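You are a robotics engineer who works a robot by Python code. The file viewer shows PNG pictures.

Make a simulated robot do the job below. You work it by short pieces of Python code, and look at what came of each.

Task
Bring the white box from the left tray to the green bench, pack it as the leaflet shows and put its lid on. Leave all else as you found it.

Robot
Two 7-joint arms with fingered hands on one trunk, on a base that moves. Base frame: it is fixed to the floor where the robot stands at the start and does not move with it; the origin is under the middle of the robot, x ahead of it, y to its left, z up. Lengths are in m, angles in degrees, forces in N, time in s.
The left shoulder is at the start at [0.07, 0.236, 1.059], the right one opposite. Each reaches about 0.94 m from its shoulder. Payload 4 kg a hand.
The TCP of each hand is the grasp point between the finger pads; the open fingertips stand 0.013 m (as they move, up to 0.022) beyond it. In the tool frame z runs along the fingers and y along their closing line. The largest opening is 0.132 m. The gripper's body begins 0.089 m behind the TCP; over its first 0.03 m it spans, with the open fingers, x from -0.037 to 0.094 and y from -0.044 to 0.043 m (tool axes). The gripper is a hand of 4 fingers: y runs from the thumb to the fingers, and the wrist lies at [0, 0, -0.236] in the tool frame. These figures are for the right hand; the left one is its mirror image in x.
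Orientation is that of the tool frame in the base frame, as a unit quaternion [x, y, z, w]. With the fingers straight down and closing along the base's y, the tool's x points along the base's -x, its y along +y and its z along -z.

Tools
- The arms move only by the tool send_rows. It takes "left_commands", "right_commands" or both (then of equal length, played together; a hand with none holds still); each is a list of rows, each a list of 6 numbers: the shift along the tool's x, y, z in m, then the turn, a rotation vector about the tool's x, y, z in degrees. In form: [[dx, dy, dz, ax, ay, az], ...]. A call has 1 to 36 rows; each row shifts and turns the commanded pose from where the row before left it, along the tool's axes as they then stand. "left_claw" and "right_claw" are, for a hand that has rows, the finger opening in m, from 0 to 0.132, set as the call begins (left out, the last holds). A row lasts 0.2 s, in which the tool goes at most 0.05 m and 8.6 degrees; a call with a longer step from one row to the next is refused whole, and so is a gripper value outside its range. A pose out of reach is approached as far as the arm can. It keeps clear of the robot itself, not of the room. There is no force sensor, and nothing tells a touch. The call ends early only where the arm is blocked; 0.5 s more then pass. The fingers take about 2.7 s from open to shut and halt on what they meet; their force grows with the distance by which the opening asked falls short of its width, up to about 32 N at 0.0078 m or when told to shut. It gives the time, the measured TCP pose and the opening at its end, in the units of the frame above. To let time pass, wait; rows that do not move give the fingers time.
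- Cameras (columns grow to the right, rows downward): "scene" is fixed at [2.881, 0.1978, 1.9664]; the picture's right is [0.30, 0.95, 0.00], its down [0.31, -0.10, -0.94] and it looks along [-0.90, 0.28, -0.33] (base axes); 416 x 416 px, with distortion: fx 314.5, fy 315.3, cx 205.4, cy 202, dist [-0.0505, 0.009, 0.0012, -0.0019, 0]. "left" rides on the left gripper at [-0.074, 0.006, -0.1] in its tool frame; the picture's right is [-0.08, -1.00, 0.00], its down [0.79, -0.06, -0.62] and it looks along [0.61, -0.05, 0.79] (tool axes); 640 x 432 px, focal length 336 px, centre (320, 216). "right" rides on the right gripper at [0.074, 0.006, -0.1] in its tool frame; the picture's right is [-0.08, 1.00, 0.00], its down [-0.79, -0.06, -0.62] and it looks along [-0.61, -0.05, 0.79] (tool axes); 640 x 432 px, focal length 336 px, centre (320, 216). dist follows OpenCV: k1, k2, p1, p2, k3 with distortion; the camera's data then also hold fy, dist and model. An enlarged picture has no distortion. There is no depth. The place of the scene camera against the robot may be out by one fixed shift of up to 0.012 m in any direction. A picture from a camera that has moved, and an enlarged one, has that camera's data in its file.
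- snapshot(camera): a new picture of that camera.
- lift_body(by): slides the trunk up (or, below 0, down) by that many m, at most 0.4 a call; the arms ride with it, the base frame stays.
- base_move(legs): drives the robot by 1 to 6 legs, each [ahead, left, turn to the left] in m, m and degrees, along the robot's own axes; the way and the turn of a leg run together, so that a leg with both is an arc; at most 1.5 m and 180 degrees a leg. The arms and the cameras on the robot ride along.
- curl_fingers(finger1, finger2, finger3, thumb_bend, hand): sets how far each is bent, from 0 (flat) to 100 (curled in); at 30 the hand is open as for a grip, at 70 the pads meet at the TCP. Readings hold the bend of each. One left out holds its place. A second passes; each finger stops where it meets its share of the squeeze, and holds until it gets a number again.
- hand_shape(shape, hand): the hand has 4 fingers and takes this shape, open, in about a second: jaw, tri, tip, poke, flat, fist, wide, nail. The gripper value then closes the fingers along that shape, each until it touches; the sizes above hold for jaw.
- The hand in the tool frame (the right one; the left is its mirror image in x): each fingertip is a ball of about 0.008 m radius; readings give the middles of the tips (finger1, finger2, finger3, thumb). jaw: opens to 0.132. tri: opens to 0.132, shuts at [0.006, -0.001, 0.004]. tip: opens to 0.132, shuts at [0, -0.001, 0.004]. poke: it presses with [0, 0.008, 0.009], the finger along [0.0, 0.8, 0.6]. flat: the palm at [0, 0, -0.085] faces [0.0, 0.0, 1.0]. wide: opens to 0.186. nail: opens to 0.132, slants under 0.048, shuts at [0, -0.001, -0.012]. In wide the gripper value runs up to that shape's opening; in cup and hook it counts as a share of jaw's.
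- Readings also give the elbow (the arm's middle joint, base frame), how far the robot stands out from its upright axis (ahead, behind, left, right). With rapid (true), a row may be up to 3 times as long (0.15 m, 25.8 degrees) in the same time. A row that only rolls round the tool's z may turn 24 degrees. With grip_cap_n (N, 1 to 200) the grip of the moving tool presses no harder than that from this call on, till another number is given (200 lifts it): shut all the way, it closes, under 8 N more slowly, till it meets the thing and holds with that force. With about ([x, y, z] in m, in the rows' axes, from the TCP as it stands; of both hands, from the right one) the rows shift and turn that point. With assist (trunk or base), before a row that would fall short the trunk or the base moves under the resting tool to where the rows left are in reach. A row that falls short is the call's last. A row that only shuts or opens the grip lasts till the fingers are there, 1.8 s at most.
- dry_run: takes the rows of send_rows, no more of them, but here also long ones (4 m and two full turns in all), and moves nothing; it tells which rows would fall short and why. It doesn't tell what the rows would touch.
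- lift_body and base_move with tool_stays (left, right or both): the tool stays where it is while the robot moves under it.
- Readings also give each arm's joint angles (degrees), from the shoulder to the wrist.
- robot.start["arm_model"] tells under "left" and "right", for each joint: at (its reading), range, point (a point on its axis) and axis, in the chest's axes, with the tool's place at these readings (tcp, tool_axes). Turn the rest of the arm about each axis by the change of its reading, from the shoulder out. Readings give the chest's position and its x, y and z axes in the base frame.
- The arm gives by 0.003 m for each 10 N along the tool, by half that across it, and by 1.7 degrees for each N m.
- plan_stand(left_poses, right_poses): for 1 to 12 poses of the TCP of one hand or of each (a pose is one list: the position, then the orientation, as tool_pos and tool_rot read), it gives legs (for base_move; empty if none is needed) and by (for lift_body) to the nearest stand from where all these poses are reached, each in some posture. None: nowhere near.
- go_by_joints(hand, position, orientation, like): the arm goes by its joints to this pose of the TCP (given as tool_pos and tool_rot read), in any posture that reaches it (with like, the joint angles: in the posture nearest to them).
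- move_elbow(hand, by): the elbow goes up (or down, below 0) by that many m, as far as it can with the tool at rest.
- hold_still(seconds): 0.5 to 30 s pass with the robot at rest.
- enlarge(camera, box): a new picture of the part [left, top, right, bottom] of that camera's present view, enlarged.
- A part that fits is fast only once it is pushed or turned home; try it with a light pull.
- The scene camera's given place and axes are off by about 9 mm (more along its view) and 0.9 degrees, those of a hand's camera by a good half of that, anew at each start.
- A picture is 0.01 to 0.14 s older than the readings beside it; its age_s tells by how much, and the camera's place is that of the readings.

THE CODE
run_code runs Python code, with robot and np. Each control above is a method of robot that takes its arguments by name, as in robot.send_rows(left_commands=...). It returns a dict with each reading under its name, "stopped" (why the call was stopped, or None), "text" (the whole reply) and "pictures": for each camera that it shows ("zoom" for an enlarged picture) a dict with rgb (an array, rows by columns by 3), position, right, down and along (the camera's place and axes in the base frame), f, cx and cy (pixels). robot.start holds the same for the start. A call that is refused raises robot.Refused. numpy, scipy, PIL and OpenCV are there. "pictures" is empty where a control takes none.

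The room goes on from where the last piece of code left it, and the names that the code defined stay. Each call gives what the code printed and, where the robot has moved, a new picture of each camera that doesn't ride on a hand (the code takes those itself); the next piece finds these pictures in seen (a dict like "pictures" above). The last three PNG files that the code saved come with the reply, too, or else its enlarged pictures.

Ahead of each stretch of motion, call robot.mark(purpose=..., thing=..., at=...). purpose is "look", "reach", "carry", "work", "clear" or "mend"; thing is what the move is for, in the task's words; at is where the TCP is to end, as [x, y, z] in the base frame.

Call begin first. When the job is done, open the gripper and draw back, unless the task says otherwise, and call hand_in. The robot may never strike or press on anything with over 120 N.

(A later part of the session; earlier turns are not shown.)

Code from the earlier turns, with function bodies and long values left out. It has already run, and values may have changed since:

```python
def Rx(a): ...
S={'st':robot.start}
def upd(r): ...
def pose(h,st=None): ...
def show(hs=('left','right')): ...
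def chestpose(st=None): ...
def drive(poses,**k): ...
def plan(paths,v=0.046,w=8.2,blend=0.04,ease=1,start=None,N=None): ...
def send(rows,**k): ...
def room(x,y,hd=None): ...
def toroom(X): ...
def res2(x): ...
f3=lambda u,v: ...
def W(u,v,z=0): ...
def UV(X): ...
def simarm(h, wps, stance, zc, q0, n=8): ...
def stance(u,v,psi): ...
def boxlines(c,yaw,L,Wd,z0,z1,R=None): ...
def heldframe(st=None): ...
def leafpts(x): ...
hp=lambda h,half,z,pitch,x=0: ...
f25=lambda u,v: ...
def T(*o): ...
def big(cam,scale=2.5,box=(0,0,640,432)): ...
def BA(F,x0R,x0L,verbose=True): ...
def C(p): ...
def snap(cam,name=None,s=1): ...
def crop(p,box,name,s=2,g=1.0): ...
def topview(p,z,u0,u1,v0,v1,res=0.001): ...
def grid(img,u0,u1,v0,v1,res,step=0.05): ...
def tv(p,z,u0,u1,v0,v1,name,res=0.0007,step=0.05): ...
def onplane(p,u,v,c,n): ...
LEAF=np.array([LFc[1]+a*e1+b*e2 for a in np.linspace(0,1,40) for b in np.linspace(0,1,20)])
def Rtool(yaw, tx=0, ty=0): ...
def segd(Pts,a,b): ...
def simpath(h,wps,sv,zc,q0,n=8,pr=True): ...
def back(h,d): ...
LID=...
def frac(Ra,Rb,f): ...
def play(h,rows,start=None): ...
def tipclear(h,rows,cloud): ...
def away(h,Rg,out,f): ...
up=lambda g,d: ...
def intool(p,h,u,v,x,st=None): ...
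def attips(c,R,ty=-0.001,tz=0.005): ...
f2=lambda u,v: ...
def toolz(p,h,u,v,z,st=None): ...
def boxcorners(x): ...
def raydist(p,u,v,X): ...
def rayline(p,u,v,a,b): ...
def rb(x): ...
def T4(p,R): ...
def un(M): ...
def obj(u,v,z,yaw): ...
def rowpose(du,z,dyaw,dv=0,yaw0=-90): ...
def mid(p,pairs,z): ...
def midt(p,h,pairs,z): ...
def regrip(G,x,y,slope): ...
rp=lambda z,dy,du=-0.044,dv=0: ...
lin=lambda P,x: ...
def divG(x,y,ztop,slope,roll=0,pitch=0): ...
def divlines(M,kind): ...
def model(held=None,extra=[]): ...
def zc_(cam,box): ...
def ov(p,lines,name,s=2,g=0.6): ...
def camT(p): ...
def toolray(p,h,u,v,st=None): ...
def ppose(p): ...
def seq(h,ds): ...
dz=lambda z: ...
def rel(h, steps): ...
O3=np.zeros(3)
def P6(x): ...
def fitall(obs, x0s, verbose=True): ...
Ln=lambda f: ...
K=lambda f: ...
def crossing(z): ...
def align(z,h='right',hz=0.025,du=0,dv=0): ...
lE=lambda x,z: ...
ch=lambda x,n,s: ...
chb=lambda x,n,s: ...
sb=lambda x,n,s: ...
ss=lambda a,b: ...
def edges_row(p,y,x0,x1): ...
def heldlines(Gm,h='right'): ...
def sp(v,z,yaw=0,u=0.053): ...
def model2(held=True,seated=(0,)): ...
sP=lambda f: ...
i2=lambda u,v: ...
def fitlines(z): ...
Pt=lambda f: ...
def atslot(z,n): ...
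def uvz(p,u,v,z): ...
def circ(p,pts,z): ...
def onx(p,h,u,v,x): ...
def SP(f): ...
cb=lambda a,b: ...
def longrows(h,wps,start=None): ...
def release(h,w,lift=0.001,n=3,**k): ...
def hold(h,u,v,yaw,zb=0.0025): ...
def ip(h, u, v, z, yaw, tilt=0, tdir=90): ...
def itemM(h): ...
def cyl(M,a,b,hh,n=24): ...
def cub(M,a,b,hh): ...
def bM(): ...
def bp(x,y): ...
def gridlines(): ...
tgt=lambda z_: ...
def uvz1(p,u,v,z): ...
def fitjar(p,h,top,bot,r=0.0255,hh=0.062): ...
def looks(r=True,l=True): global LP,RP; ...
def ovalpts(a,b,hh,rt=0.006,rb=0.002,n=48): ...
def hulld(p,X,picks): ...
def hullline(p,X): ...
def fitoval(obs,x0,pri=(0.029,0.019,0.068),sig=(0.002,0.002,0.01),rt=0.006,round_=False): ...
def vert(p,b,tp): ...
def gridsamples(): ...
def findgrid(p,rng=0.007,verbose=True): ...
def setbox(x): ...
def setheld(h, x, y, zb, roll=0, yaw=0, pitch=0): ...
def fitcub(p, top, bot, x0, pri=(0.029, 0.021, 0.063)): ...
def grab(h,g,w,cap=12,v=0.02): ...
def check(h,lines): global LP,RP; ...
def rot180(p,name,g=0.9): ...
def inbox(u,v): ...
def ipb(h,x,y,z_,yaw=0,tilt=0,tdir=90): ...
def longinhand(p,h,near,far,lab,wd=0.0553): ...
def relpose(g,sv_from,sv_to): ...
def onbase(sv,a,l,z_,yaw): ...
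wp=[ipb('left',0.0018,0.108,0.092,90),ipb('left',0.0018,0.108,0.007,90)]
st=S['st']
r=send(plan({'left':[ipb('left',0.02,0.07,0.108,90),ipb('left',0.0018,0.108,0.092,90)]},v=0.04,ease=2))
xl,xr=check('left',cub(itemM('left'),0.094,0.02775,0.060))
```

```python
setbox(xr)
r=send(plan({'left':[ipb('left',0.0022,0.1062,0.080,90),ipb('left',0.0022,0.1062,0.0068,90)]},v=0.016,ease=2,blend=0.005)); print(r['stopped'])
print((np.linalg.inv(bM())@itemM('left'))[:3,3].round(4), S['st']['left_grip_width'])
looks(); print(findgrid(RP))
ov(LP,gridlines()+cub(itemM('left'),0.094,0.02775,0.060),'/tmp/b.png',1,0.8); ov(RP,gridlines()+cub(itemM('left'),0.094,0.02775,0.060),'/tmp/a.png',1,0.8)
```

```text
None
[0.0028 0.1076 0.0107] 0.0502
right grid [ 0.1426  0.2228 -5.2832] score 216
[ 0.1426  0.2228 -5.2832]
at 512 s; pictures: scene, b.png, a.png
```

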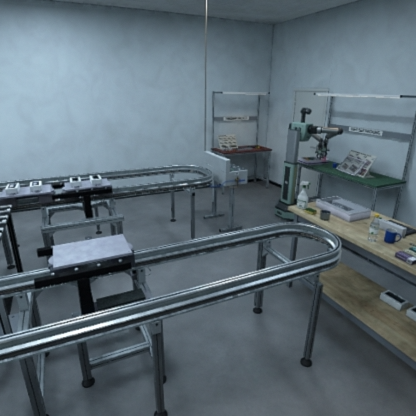

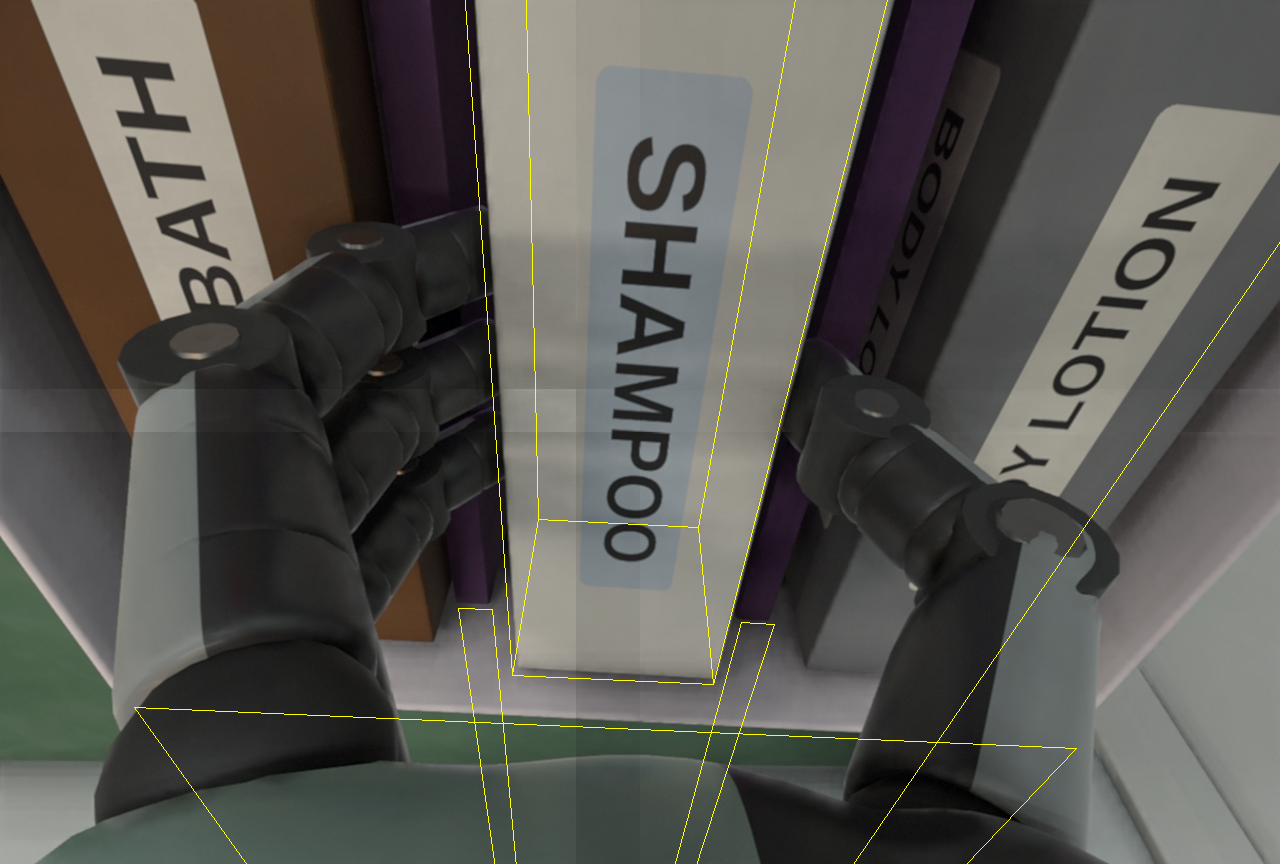

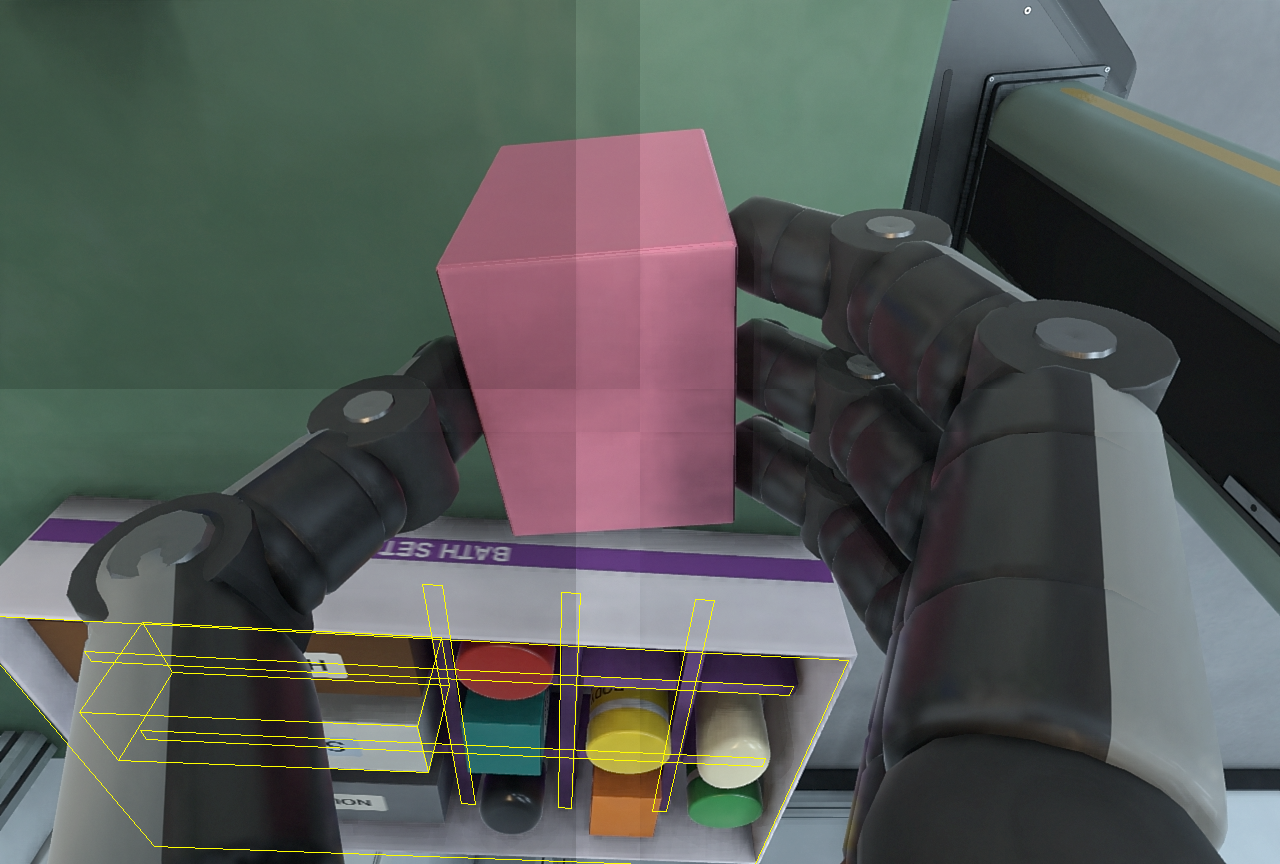

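```python
sv=chestpose()
gL=onbase(sv,0.38,0.22,0.19,90)
robot.mark(purpose='clear',thing='white carton',at=gL[0].tolist())
release('left',0.061,lift=0.002)
p,R=pose('left')
r=send(plan({'left':[(p+[0,0,0.06],R),(p+[0,0,0.10],R),gL]},v=0.04,ease=1,blend=0.03)); print(r['stopped'])
robot.mark(purpose='carry',thing='pink carton',at=ipb('right',0.086,-0.1828,0.0145,0,17,90)[0].tolist())
r=send(plan({'right':[ipb('right',0.12,-0.17,0.11,0,6,90),ipb('right',0.086,-0.178,0.092,0,9,90)]},v=0.04,ease=2)); print(r['stopped'])
show()
xl,xr=check('right',cub(itemM('right'),0.02975,0.02275,0.0655))
```

```text
open 0.0583
None
None
left [-1.6323, 3.3839, 1.0338] [0.633, 0.774, 0.0, 0.002] w 0.0621 q [97.9, 46.6, -121.3, 127.6, -66.1, -10.9, 77.1] elb [-1.8657, 3.2788, 1.467]
right [-1.4307, 3.3439, 0.996] [0.997, 0.018, 0.002, 0.078] w 0.0402 q [82.7, 5.8, -109.7, 111.9, -69.9, -6.4, 24.1] elb [-1.1915, 3.5075, 1.3905]
base [-1.3433, 3.0548, 101.6] chest [-1.3442, 3.057, 1.4443] out [0.49, 0.288, 0.55, 0.314] t 518.7
left grid [ 0.1442  0.221  -5.6259] score 237
right grid [ 0.1404  0.2232 -4.9985] score 155
left item in box [ 0.083  -0.1748  0.092 ]
right item in box [ 0.085  -0.1775  0.092 ]
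at 519 s; pictures: scene, b.png, a.png
```

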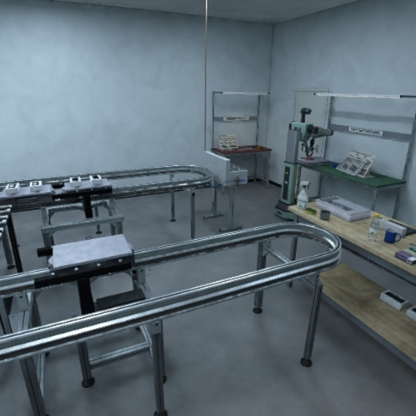

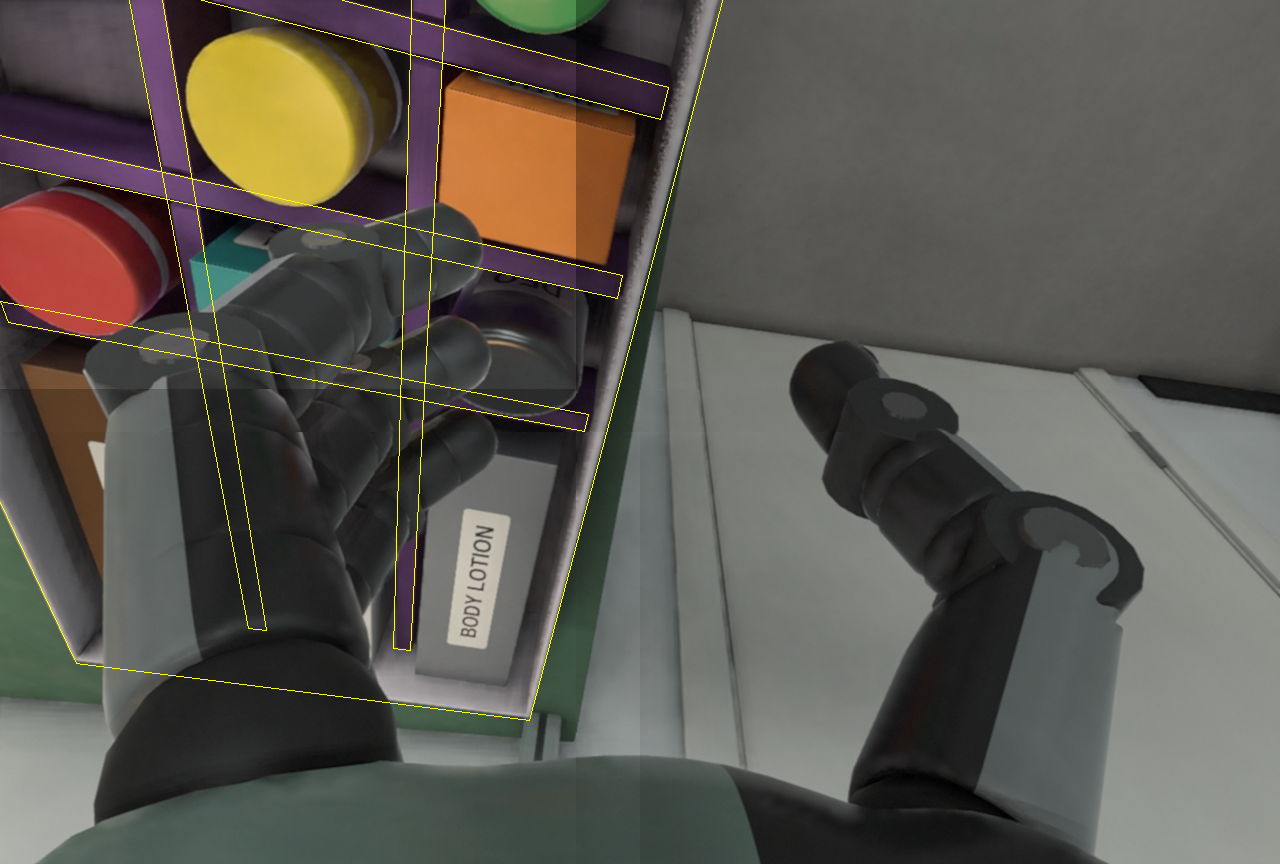

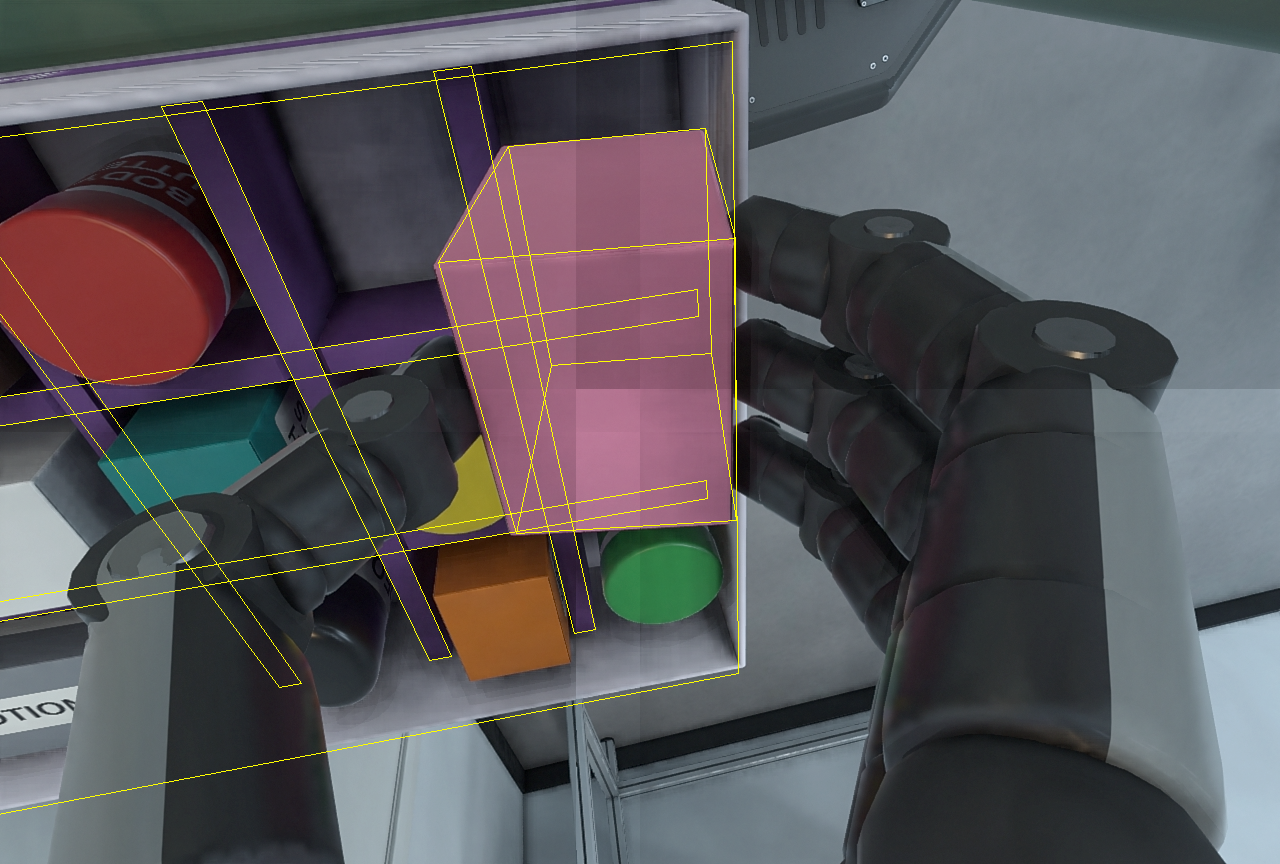

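```python
setbox(xr)
r=send(plan({'right':[ipb('right',0.0865,-0.1795,0.050,0,13,90),ipb('right',0.0865,-0.183,0.0145,0,17,90)]},v=0.016,w=4,ease=2,blend=0.01)); print(r['stopped'])
M=np.linalg.inv(bM())@itemM('right'); print(M.round(4), S['st']['right_grip_width'])
print({k:v for k,v in S['st'].items() if 'right' in k and ('bend' in k or 'finger' in k)})
looks(l=False); x=findgrid(RP)
ov(RP,gridlines()+cub(itemM('right'),0.02975,0.02275,0.0655),'/tmp/a.png',1,0.8)
```

```text
None
[[ 1.     -0.0022  0.0012  0.0892]
 [ 0.0017  0.9586  0.2848 -0.1835]
 [-0.0017 -0.2848  0.9586  0.0163]
 [ 0.      0.      0.      1.    ]] 0.0402
{'right_bend': [58.0, 58.0, 58.0, 58.0], 'right_fingertips': [[0.0225, 0.0279, 0.0048], [0.0002, 0.0284, 0.0045], [-0.024, 0.0283, 0.005], [-0.0004, -0.0298, 0.0038]]}
right grid [ 0.1382  0.2249 -5.0865] score 120
at 521 s; pictures: scene, a.png
```

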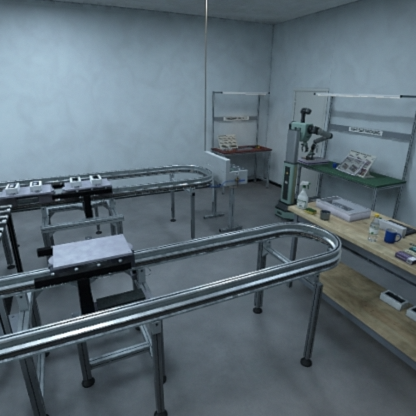

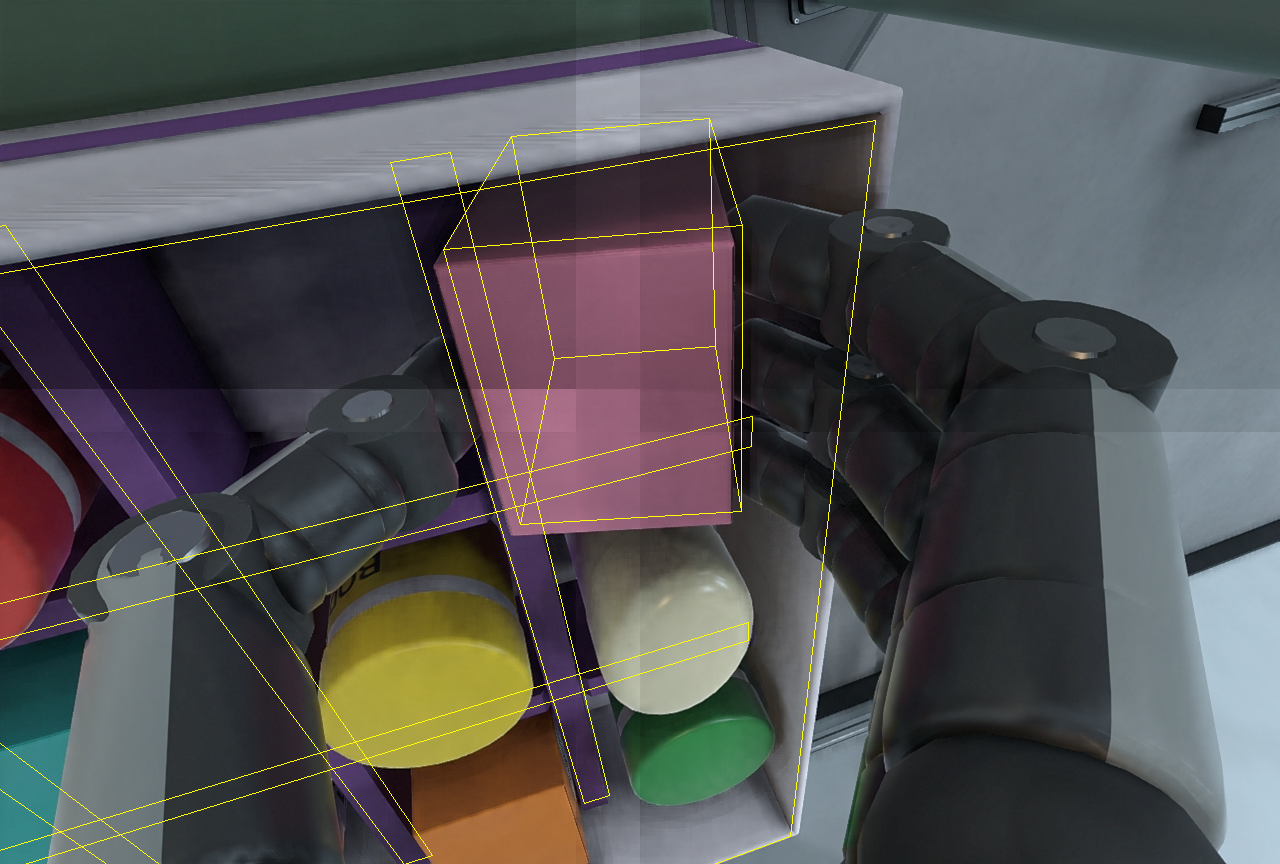

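```python
gB=attips(W(0.555,0.288,0.0555),Rtool(35))
st=S['st']; print([k for k in st.keys()])
q=simpath('right',[(pose('right')[0]+[0,0,0.07],pose('right')[1]),up(gB,0.08),gB],chestpose(),1.445,[82.7, 5.8, -109.7, 111.9, -69.9, -6.4, 24.1])
robot.mark(purpose='clear',thing='pink carton',at=(pose('right')[0]+[0,0,0.07]).tolist())
upd(robot.curl_fingers(thumb_bend=52,hand='right'))
send(rel('right',[(dz(0.006),O3),(dz(0.010),O3),(dz(0.016),O3),(dz(0.022),O3),(dz(0.016),O3)]))
looks(l=False); x=findgrid(RP)
print(S['st']['right_fingertips'])
```

```text
['stopped', 'text', 'clock', 'left_tool_pos', 'left_tool_rot', 'left_grip_width', 'left_shape', 'left_bend', 'left_fingertips', 'left_joint angles', 'left_elbow', 'right_tool_pos', 'right_tool_rot', 'right_grip_width', 'right_shape', 'right_bend', 'right_fingertips', 'right_joint angles', 'right_elbow', "right joints allow a turn about the tool's z of", 'trunk travel left (down, up)', 'robot x, y, heading', 'stands out', 'chest position', 'chest axes', 'pictures']
   right [  81.    8. -109.  107.  -68.    1.   16.] err 0.0 elb [0.49 0.18 0.53] j5 [0.22 0.14 0.45] j6 [0.22 0.11 0.37] leaf clr 0.357
   right [  97.   47. -129.   94.  -56.    2.  -75.] err 0.0 elb [0.71 0.11 0.61] j5 [0.55 0.28 0.46] j6 [0.56 0.29 0.38] leaf clr 0.083
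   right [  87.   42. -131.   85.  -47.    1.  -77.] err 0.0 elb [0.68 0.12 0.56] j5 [0.55 0.29 0.38] j6 [0.56 0.29 0.3 ] leaf clr 0.063
right grid [ 0.139  0.224 -4.468] score 196
[[0.0225, 0.0279, 0.0048], [0.0002, 0.0284, 0.0045], [-0.024, 0.0283, 0.005], [-0.0003, -0.0395, 0.0039]]
at 523 s; pictures: scene, a.png
```

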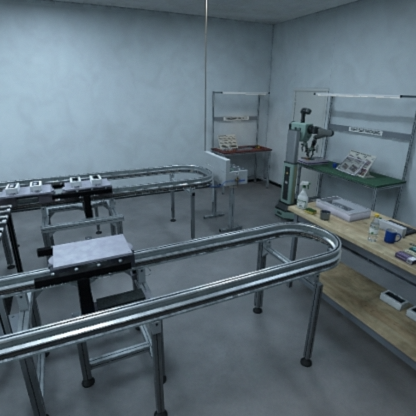

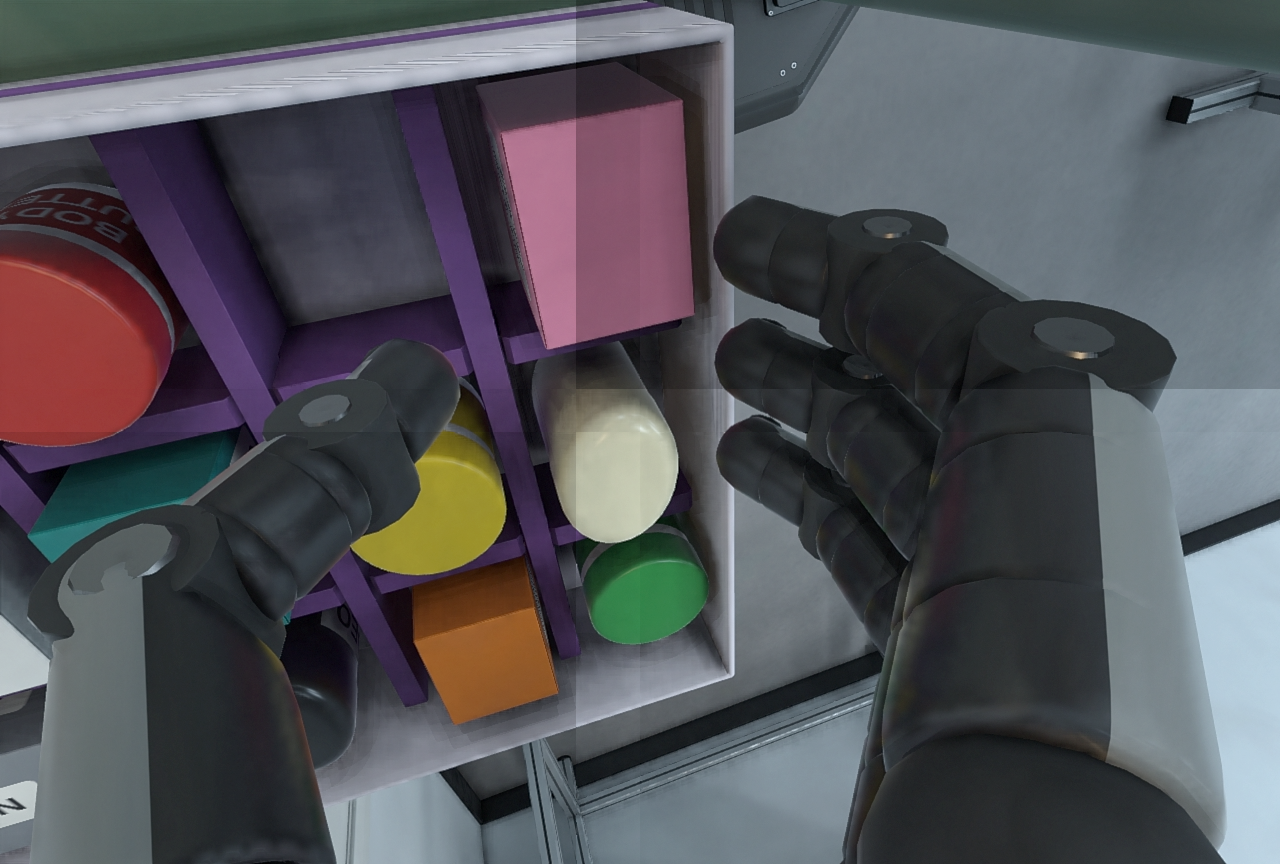

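```python
setbox(x)
for nm,pk,z_ in [('pink',[(497,133),(682,98),(694,315),(547,349)],0.0715),('red',[(172,345),(100,275),(60,444),(140,412)],0.066)]:
    print(nm,[inbox(*uvz1(RP,*q,z_)).tolist() for q in pk])
print('rim',[inbox(*uvz1(RP,*q,0.08)).tolist() for q in [(733,25),(722,41),(0,143),(734,674)]])
robot.mark(purpose='reach',thing='blue deo',at=gB[0].tolist())
p,R=pose('right')
r=send(plan({'right':[(W(0.36,0.15,0.16),frac(R,gB[1],0.5)),up(gB,0.075)]},v=0.044,ease=2,blend=0.08),right_claw=0.074); print(r['stopped'])
looks(l=False)
M=obj(0.555,0.288,0.0025,35)
ov(RP,[list((ovalpts(0.03,0.021,0.066,0.006)@M[:3,:3].T+M[:3,3])[::3])],'/tmp/b.png',1,0.8)
```

```text
pink [[0.1179, -0.1594], [0.1187, -0.2061], [0.0581, -0.2063], [0.058, -0.1606]]
red [[0.0803, -0.0676], [0.1008, -0.0617], [0.0596, -0.0299], [0.0637, -0.0516]]
rim [[0.1339, -0.2163], [0.131, -0.2136], [0.133, -0.0658], [-0.1256, -0.2139]]
None
at 527 s; pictures: scene, a.png, b.png
```

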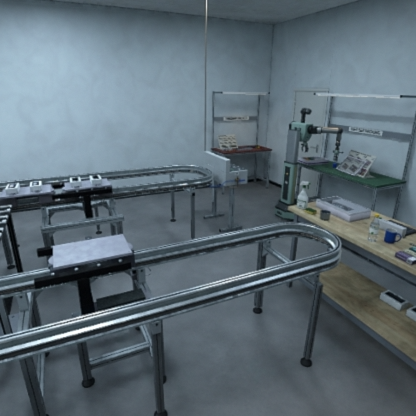

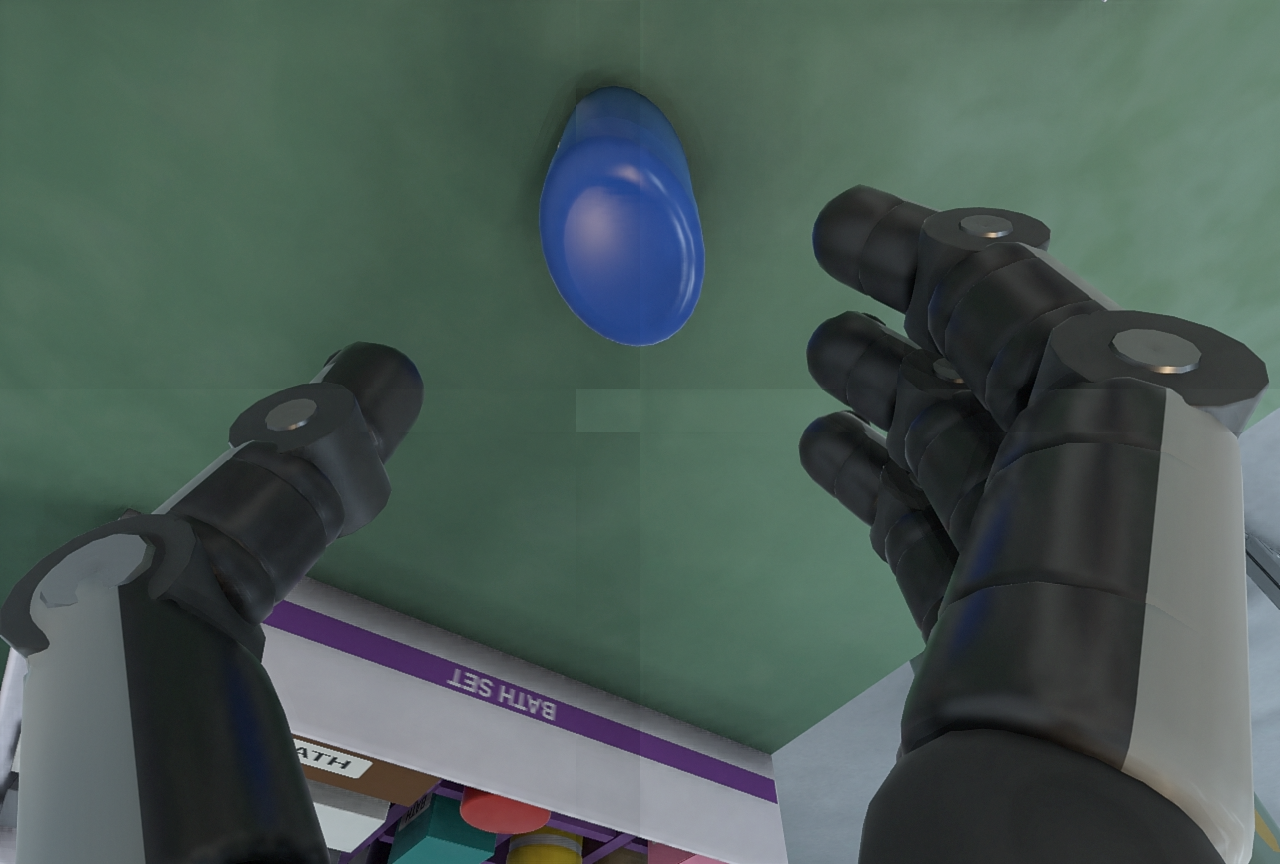

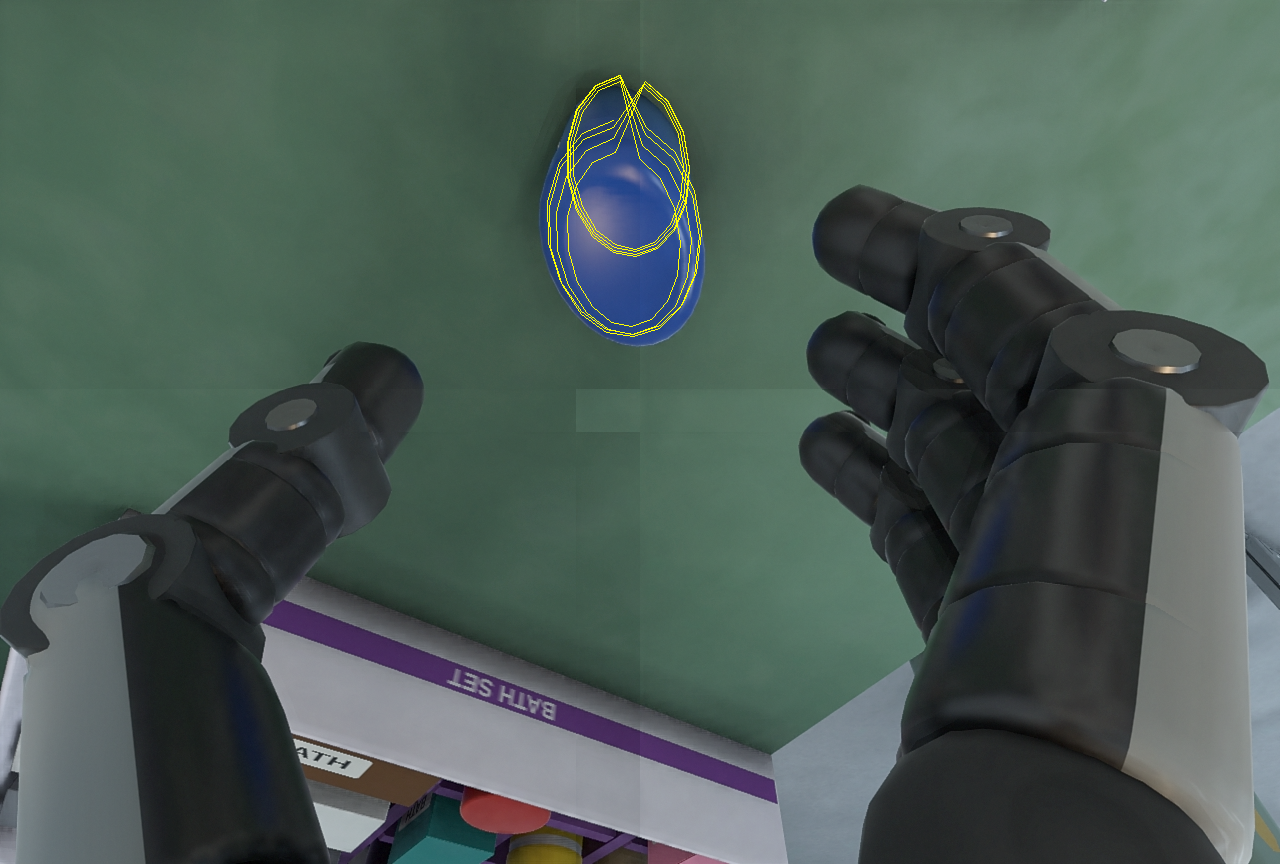

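```python
import cv2
im=np.asarray(RP['rgb']).astype(float)
m=((im[...,2]>im[...,1]*1.15)&(im[...,2]>im[...,0]*1.4)).astype(np.uint8); m[400:]=0; m[:,:500]=0; m[:,760:]=0
m=cv2.morphologyEx(m,cv2.MORPH_OPEN,np.ones((3,3),np.uint8))
cs,_=cv2.findContours(m,cv2.RETR_EXTERNAL,cv2.CHAIN_APPROX_NONE); cc=max(cs,key=cv2.contourArea)[:,0,:]
hl=cv2.convexHull(cc)[:,0,:].astype(float); print(im.shape,len(hl),hl.min(0),hl.max(0))
xo=fitoval([(RP,hl[::2])],[0.555,0.288,35],pri=(0.030,0.021,0.066),sig=(0.001,0.001,0.003))
gB=attips(W(xo[0],xo[1],0.057),Rtool(xo[2]))
# clearance of the camera block to leaflet and lid
G=T4(*gB); blk=np.array([[x,y,z_,1] for x in(0.05,0.1) for y in(-0.044,0,0.044) for z_ in(-0.089,-0.12,-0.15)])
for d in(0,0.04,0.075):
    Pb=np.array([UV((G@b)[:3]+[0,0,d]) for b in blk]); print(d,min(np.linalg.norm(LEAF-q,axis=1).min() for q in Pb).round(3),min(np.linalg.norm(LID-q,axis=1).min() for q in Pb).round(3))
```

```text
(864, 1280, 3) 65 [539.  86.] [704. 346.]
[ 0.5524  0.2871 48.027   0.0302  0.0218  0.0675] [ 0.3  0.4  0.  -0.2 -0.2 -0.5 -0.5  0.4  0.3 -0.   0.2  0.3  0.2 -0.2 -0.2 -0.2 -0.1 -0.1  0.   0.1  0.1  0.2  0.3  0.1 -0.3 -0.1  0.2  0.7 -0.7 -0.3 -0.4
  0.1  0.3  0.2  0.8  0.5  0.4]
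0 0.029 0.041
0.04 0.048 0.043
0.075 0.065 0.054
at 527 s; pictures: none, as the robot has not moved
```

```python
q=simpath('right',[up(gB,0.03),gB],chestpose(),1.445,S['st']['right_joint angles'])
robot.mark(purpose='reach',thing='blue deo',at=gB[0].tolist())
send(plan({'right':[up(gB,0.035),gB]},v=0.022,ease=2,blend=0.01),right_claw=0.064)
a=UV(pose('right')[0])
send({'right_commands':[[0]*6]},right_claw=0.0,grip_cap_n=12)
print(UV(gB[0]),a,UV(pose('right')[0]),S['st']['right_grip_width'],S['st']['right_fingertips'])
hold('right',xo[0],xo[1],xo[2])
looks(l=False)
im=np.asarray(RP['rgb']).astype(float)
M=itemM('right'); ov(RP,[list((ovalpts(0.0302,0.0215,0.067,0.006)@M[:3,:3].T+M[:3,3])[::3])],'/tmp/b.png',1,0.8)
```

```text
right [  90.   44. -129.   89.  -51.    1.  -89.] err 0.0 elb [0.7  0.12 0.58] j5 [0.55 0.29 0.41] j6 [0.55 0.29 0.33] leaf clr 0.072
   right [  87.   42. -130.   86.  -48.    0.  -90.] err 0.0 elb [0.69 0.12 0.56] j5 [0.55 0.29 0.38] j6 [0.55 0.29 0.3 ] leaf clr 0.066
[0.5532 0.2864 0.062 ] [0.5546 0.2845 0.0605] [0.5545 0.2848 0.0608] 0.0347 [[0.0233, 0.0186, 0.006], [-0.0008, 0.0268, 0.0057], [-0.0239, 0.0199, 0.0061], [-0.0002, -0.0306, 0.004]]
item->tool [-0.0003 -0.0031  0.0583]
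at 530 s; pictures: scene, a.png, b.png
```

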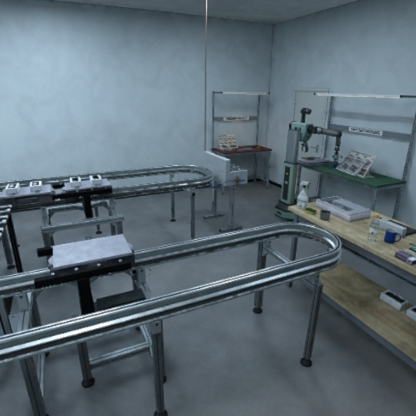

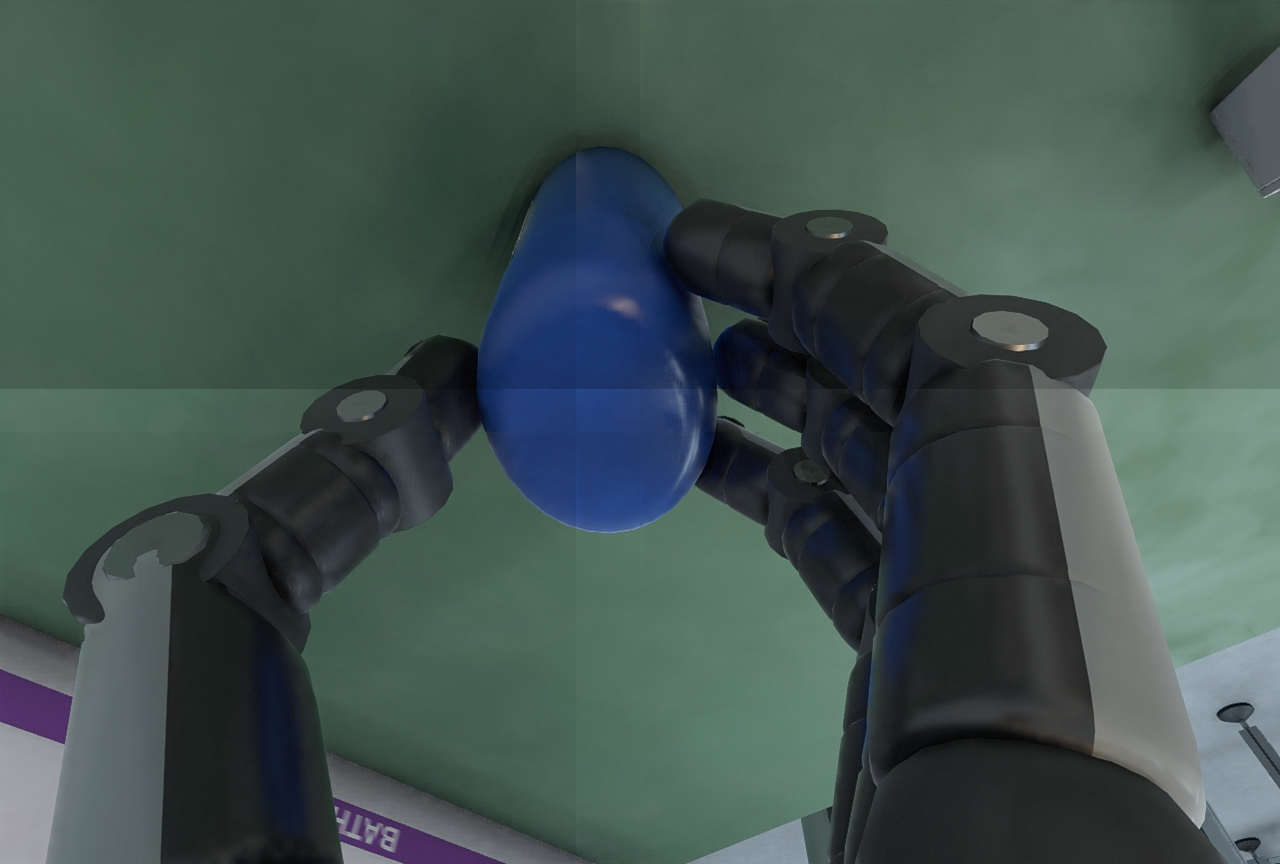

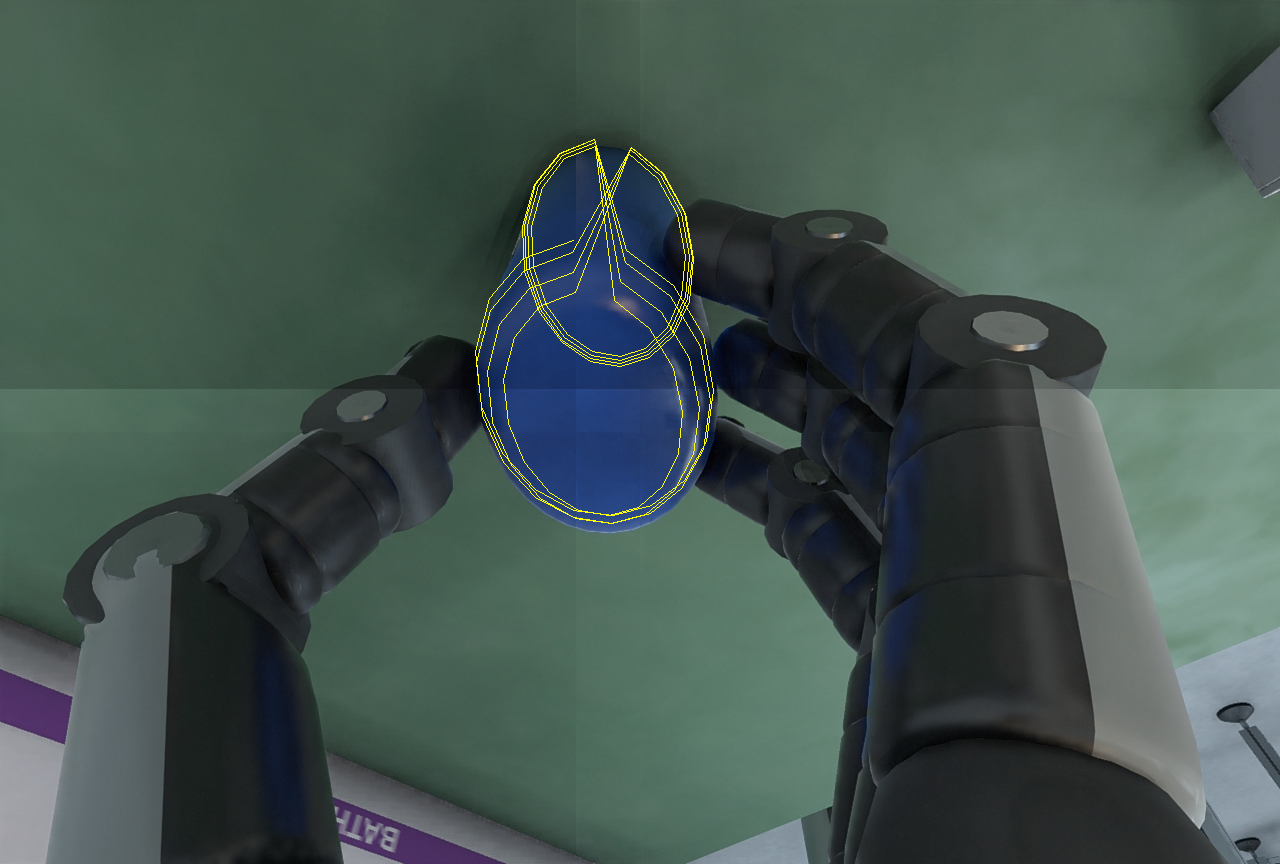

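```python
setheld('right',-0.001,-0.002,0.0592)
robot.mark(purpose='carry',thing='blue deo',at=ipb('right',0.087,-0.112,0.0075)[0].tolist())
p,R=pose('right'); gh=ipb('right',0.087,-0.112,0.090)
r=send(plan({'right':[(p+W(-0.01,-0.01,0.05)-W(0,0,0),R),(W(0.40,0.18,0.165),frac(R,gh[1],0.6)),ipb('right',0.11,-0.108,0.104),gh]},v=0.042,ease=2,blend=0.05)); print(r['stopped'],S['st']['right_grip_width'])
M=itemM('right')
xl,xr=check('right',[list((ovalpts(0.0302,0.0215,0.067,0.006)@M[:3,:3].T+M[:3,3])[::3])])
```

```text
None 0.0333
left grid [ 0.144   0.2211 -5.5452] score 225
right grid [ 0.1434  0.2235 -4.819 ] score 182
left item in box [ 0.083  -0.1089  0.0881]
right item in box [ 0.0824 -0.1123  0.0881]
at 534 s; pictures: scene, b.png, a.png
```

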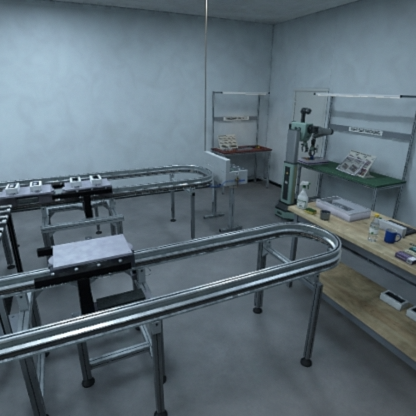

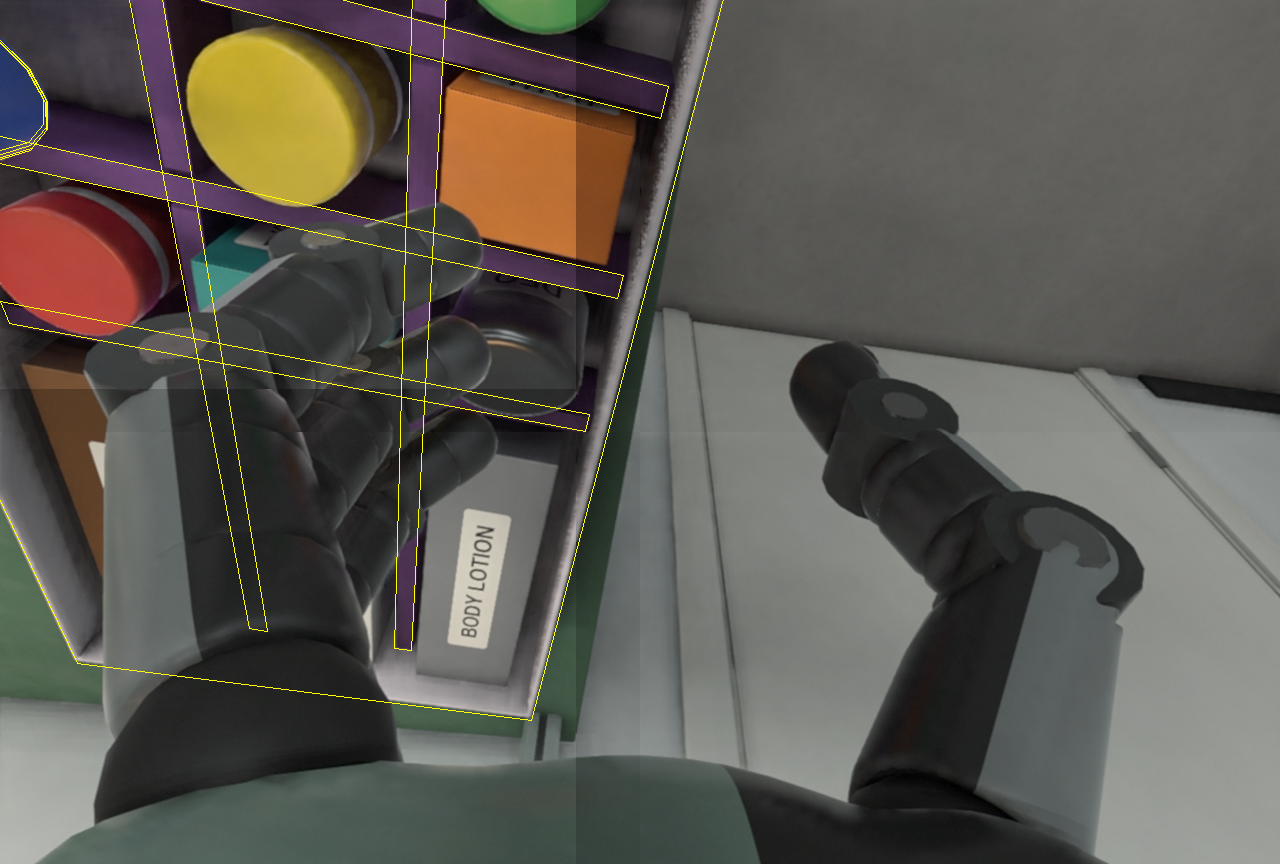

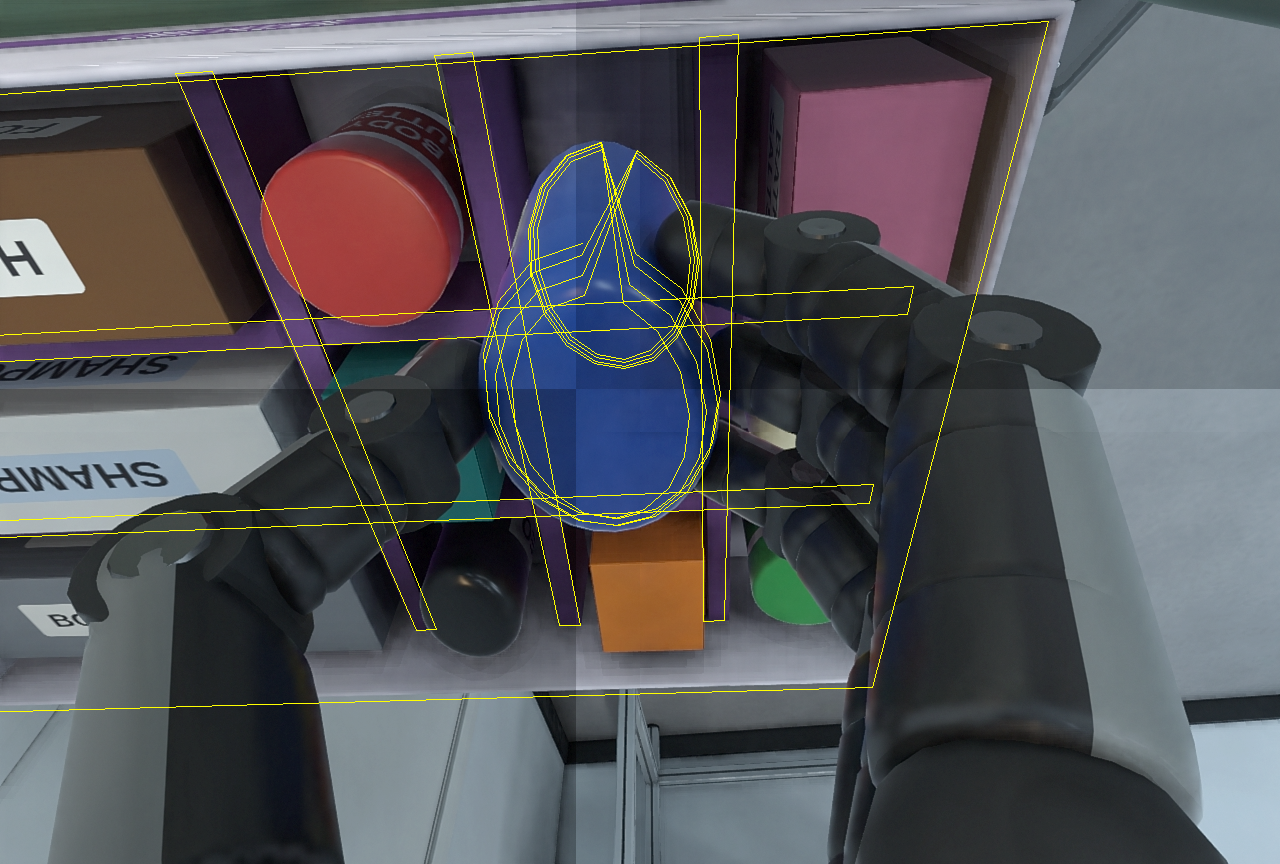

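```python
setbox(xr)
print('red',[inbox(*uvz1(RP,*q,0.066)).tolist() for q in [(462,235),(262,220),(380,326),(350,145)]],'pink',[inbox(*uvz1(RP,*q,0.0715)).tolist() for q in [(800,93),(990,77)]])
r=send(plan({'right':[ipb('right',0.0875,-0.112,0.072),ipb('right',0.0875,-0.112,0.0075)]},v=0.016,ease=2,blend=0.008)); print(r['stopped'])
print((np.linalg.inv(bM())@itemM('right'))[:3,3].round(4), S['st']['right_grip_width'],S['st']['right_fingertips'],S['st']['right_bend'])
looks(); x=findgrid(RP)
M=itemM('right'); ov(RP,gridlines(),'/tmp/a.png',1,0.8)
```

```text
red [[0.0842, -0.0684], [0.0918, -0.0134], [0.057, -0.0365], [0.1099, -0.0445]] pink [[0.1164, -0.1596], [0.1171, -0.2044]]
None
[ 0.0893 -0.1115  0.0086] 0.0332 [[0.0239, 0.0184, 0.0053], [0.0002, 0.0257, 0.0047], [-0.0236, 0.019, 0.0048], [-0.0005, -0.0291, 0.0038]] [64.0, 60.0, 63.0, 58.0]
right grid [ 0.1377  0.2237 -5.0785] score 114
at 536 s; pictures: scene, b.png, a.png
```

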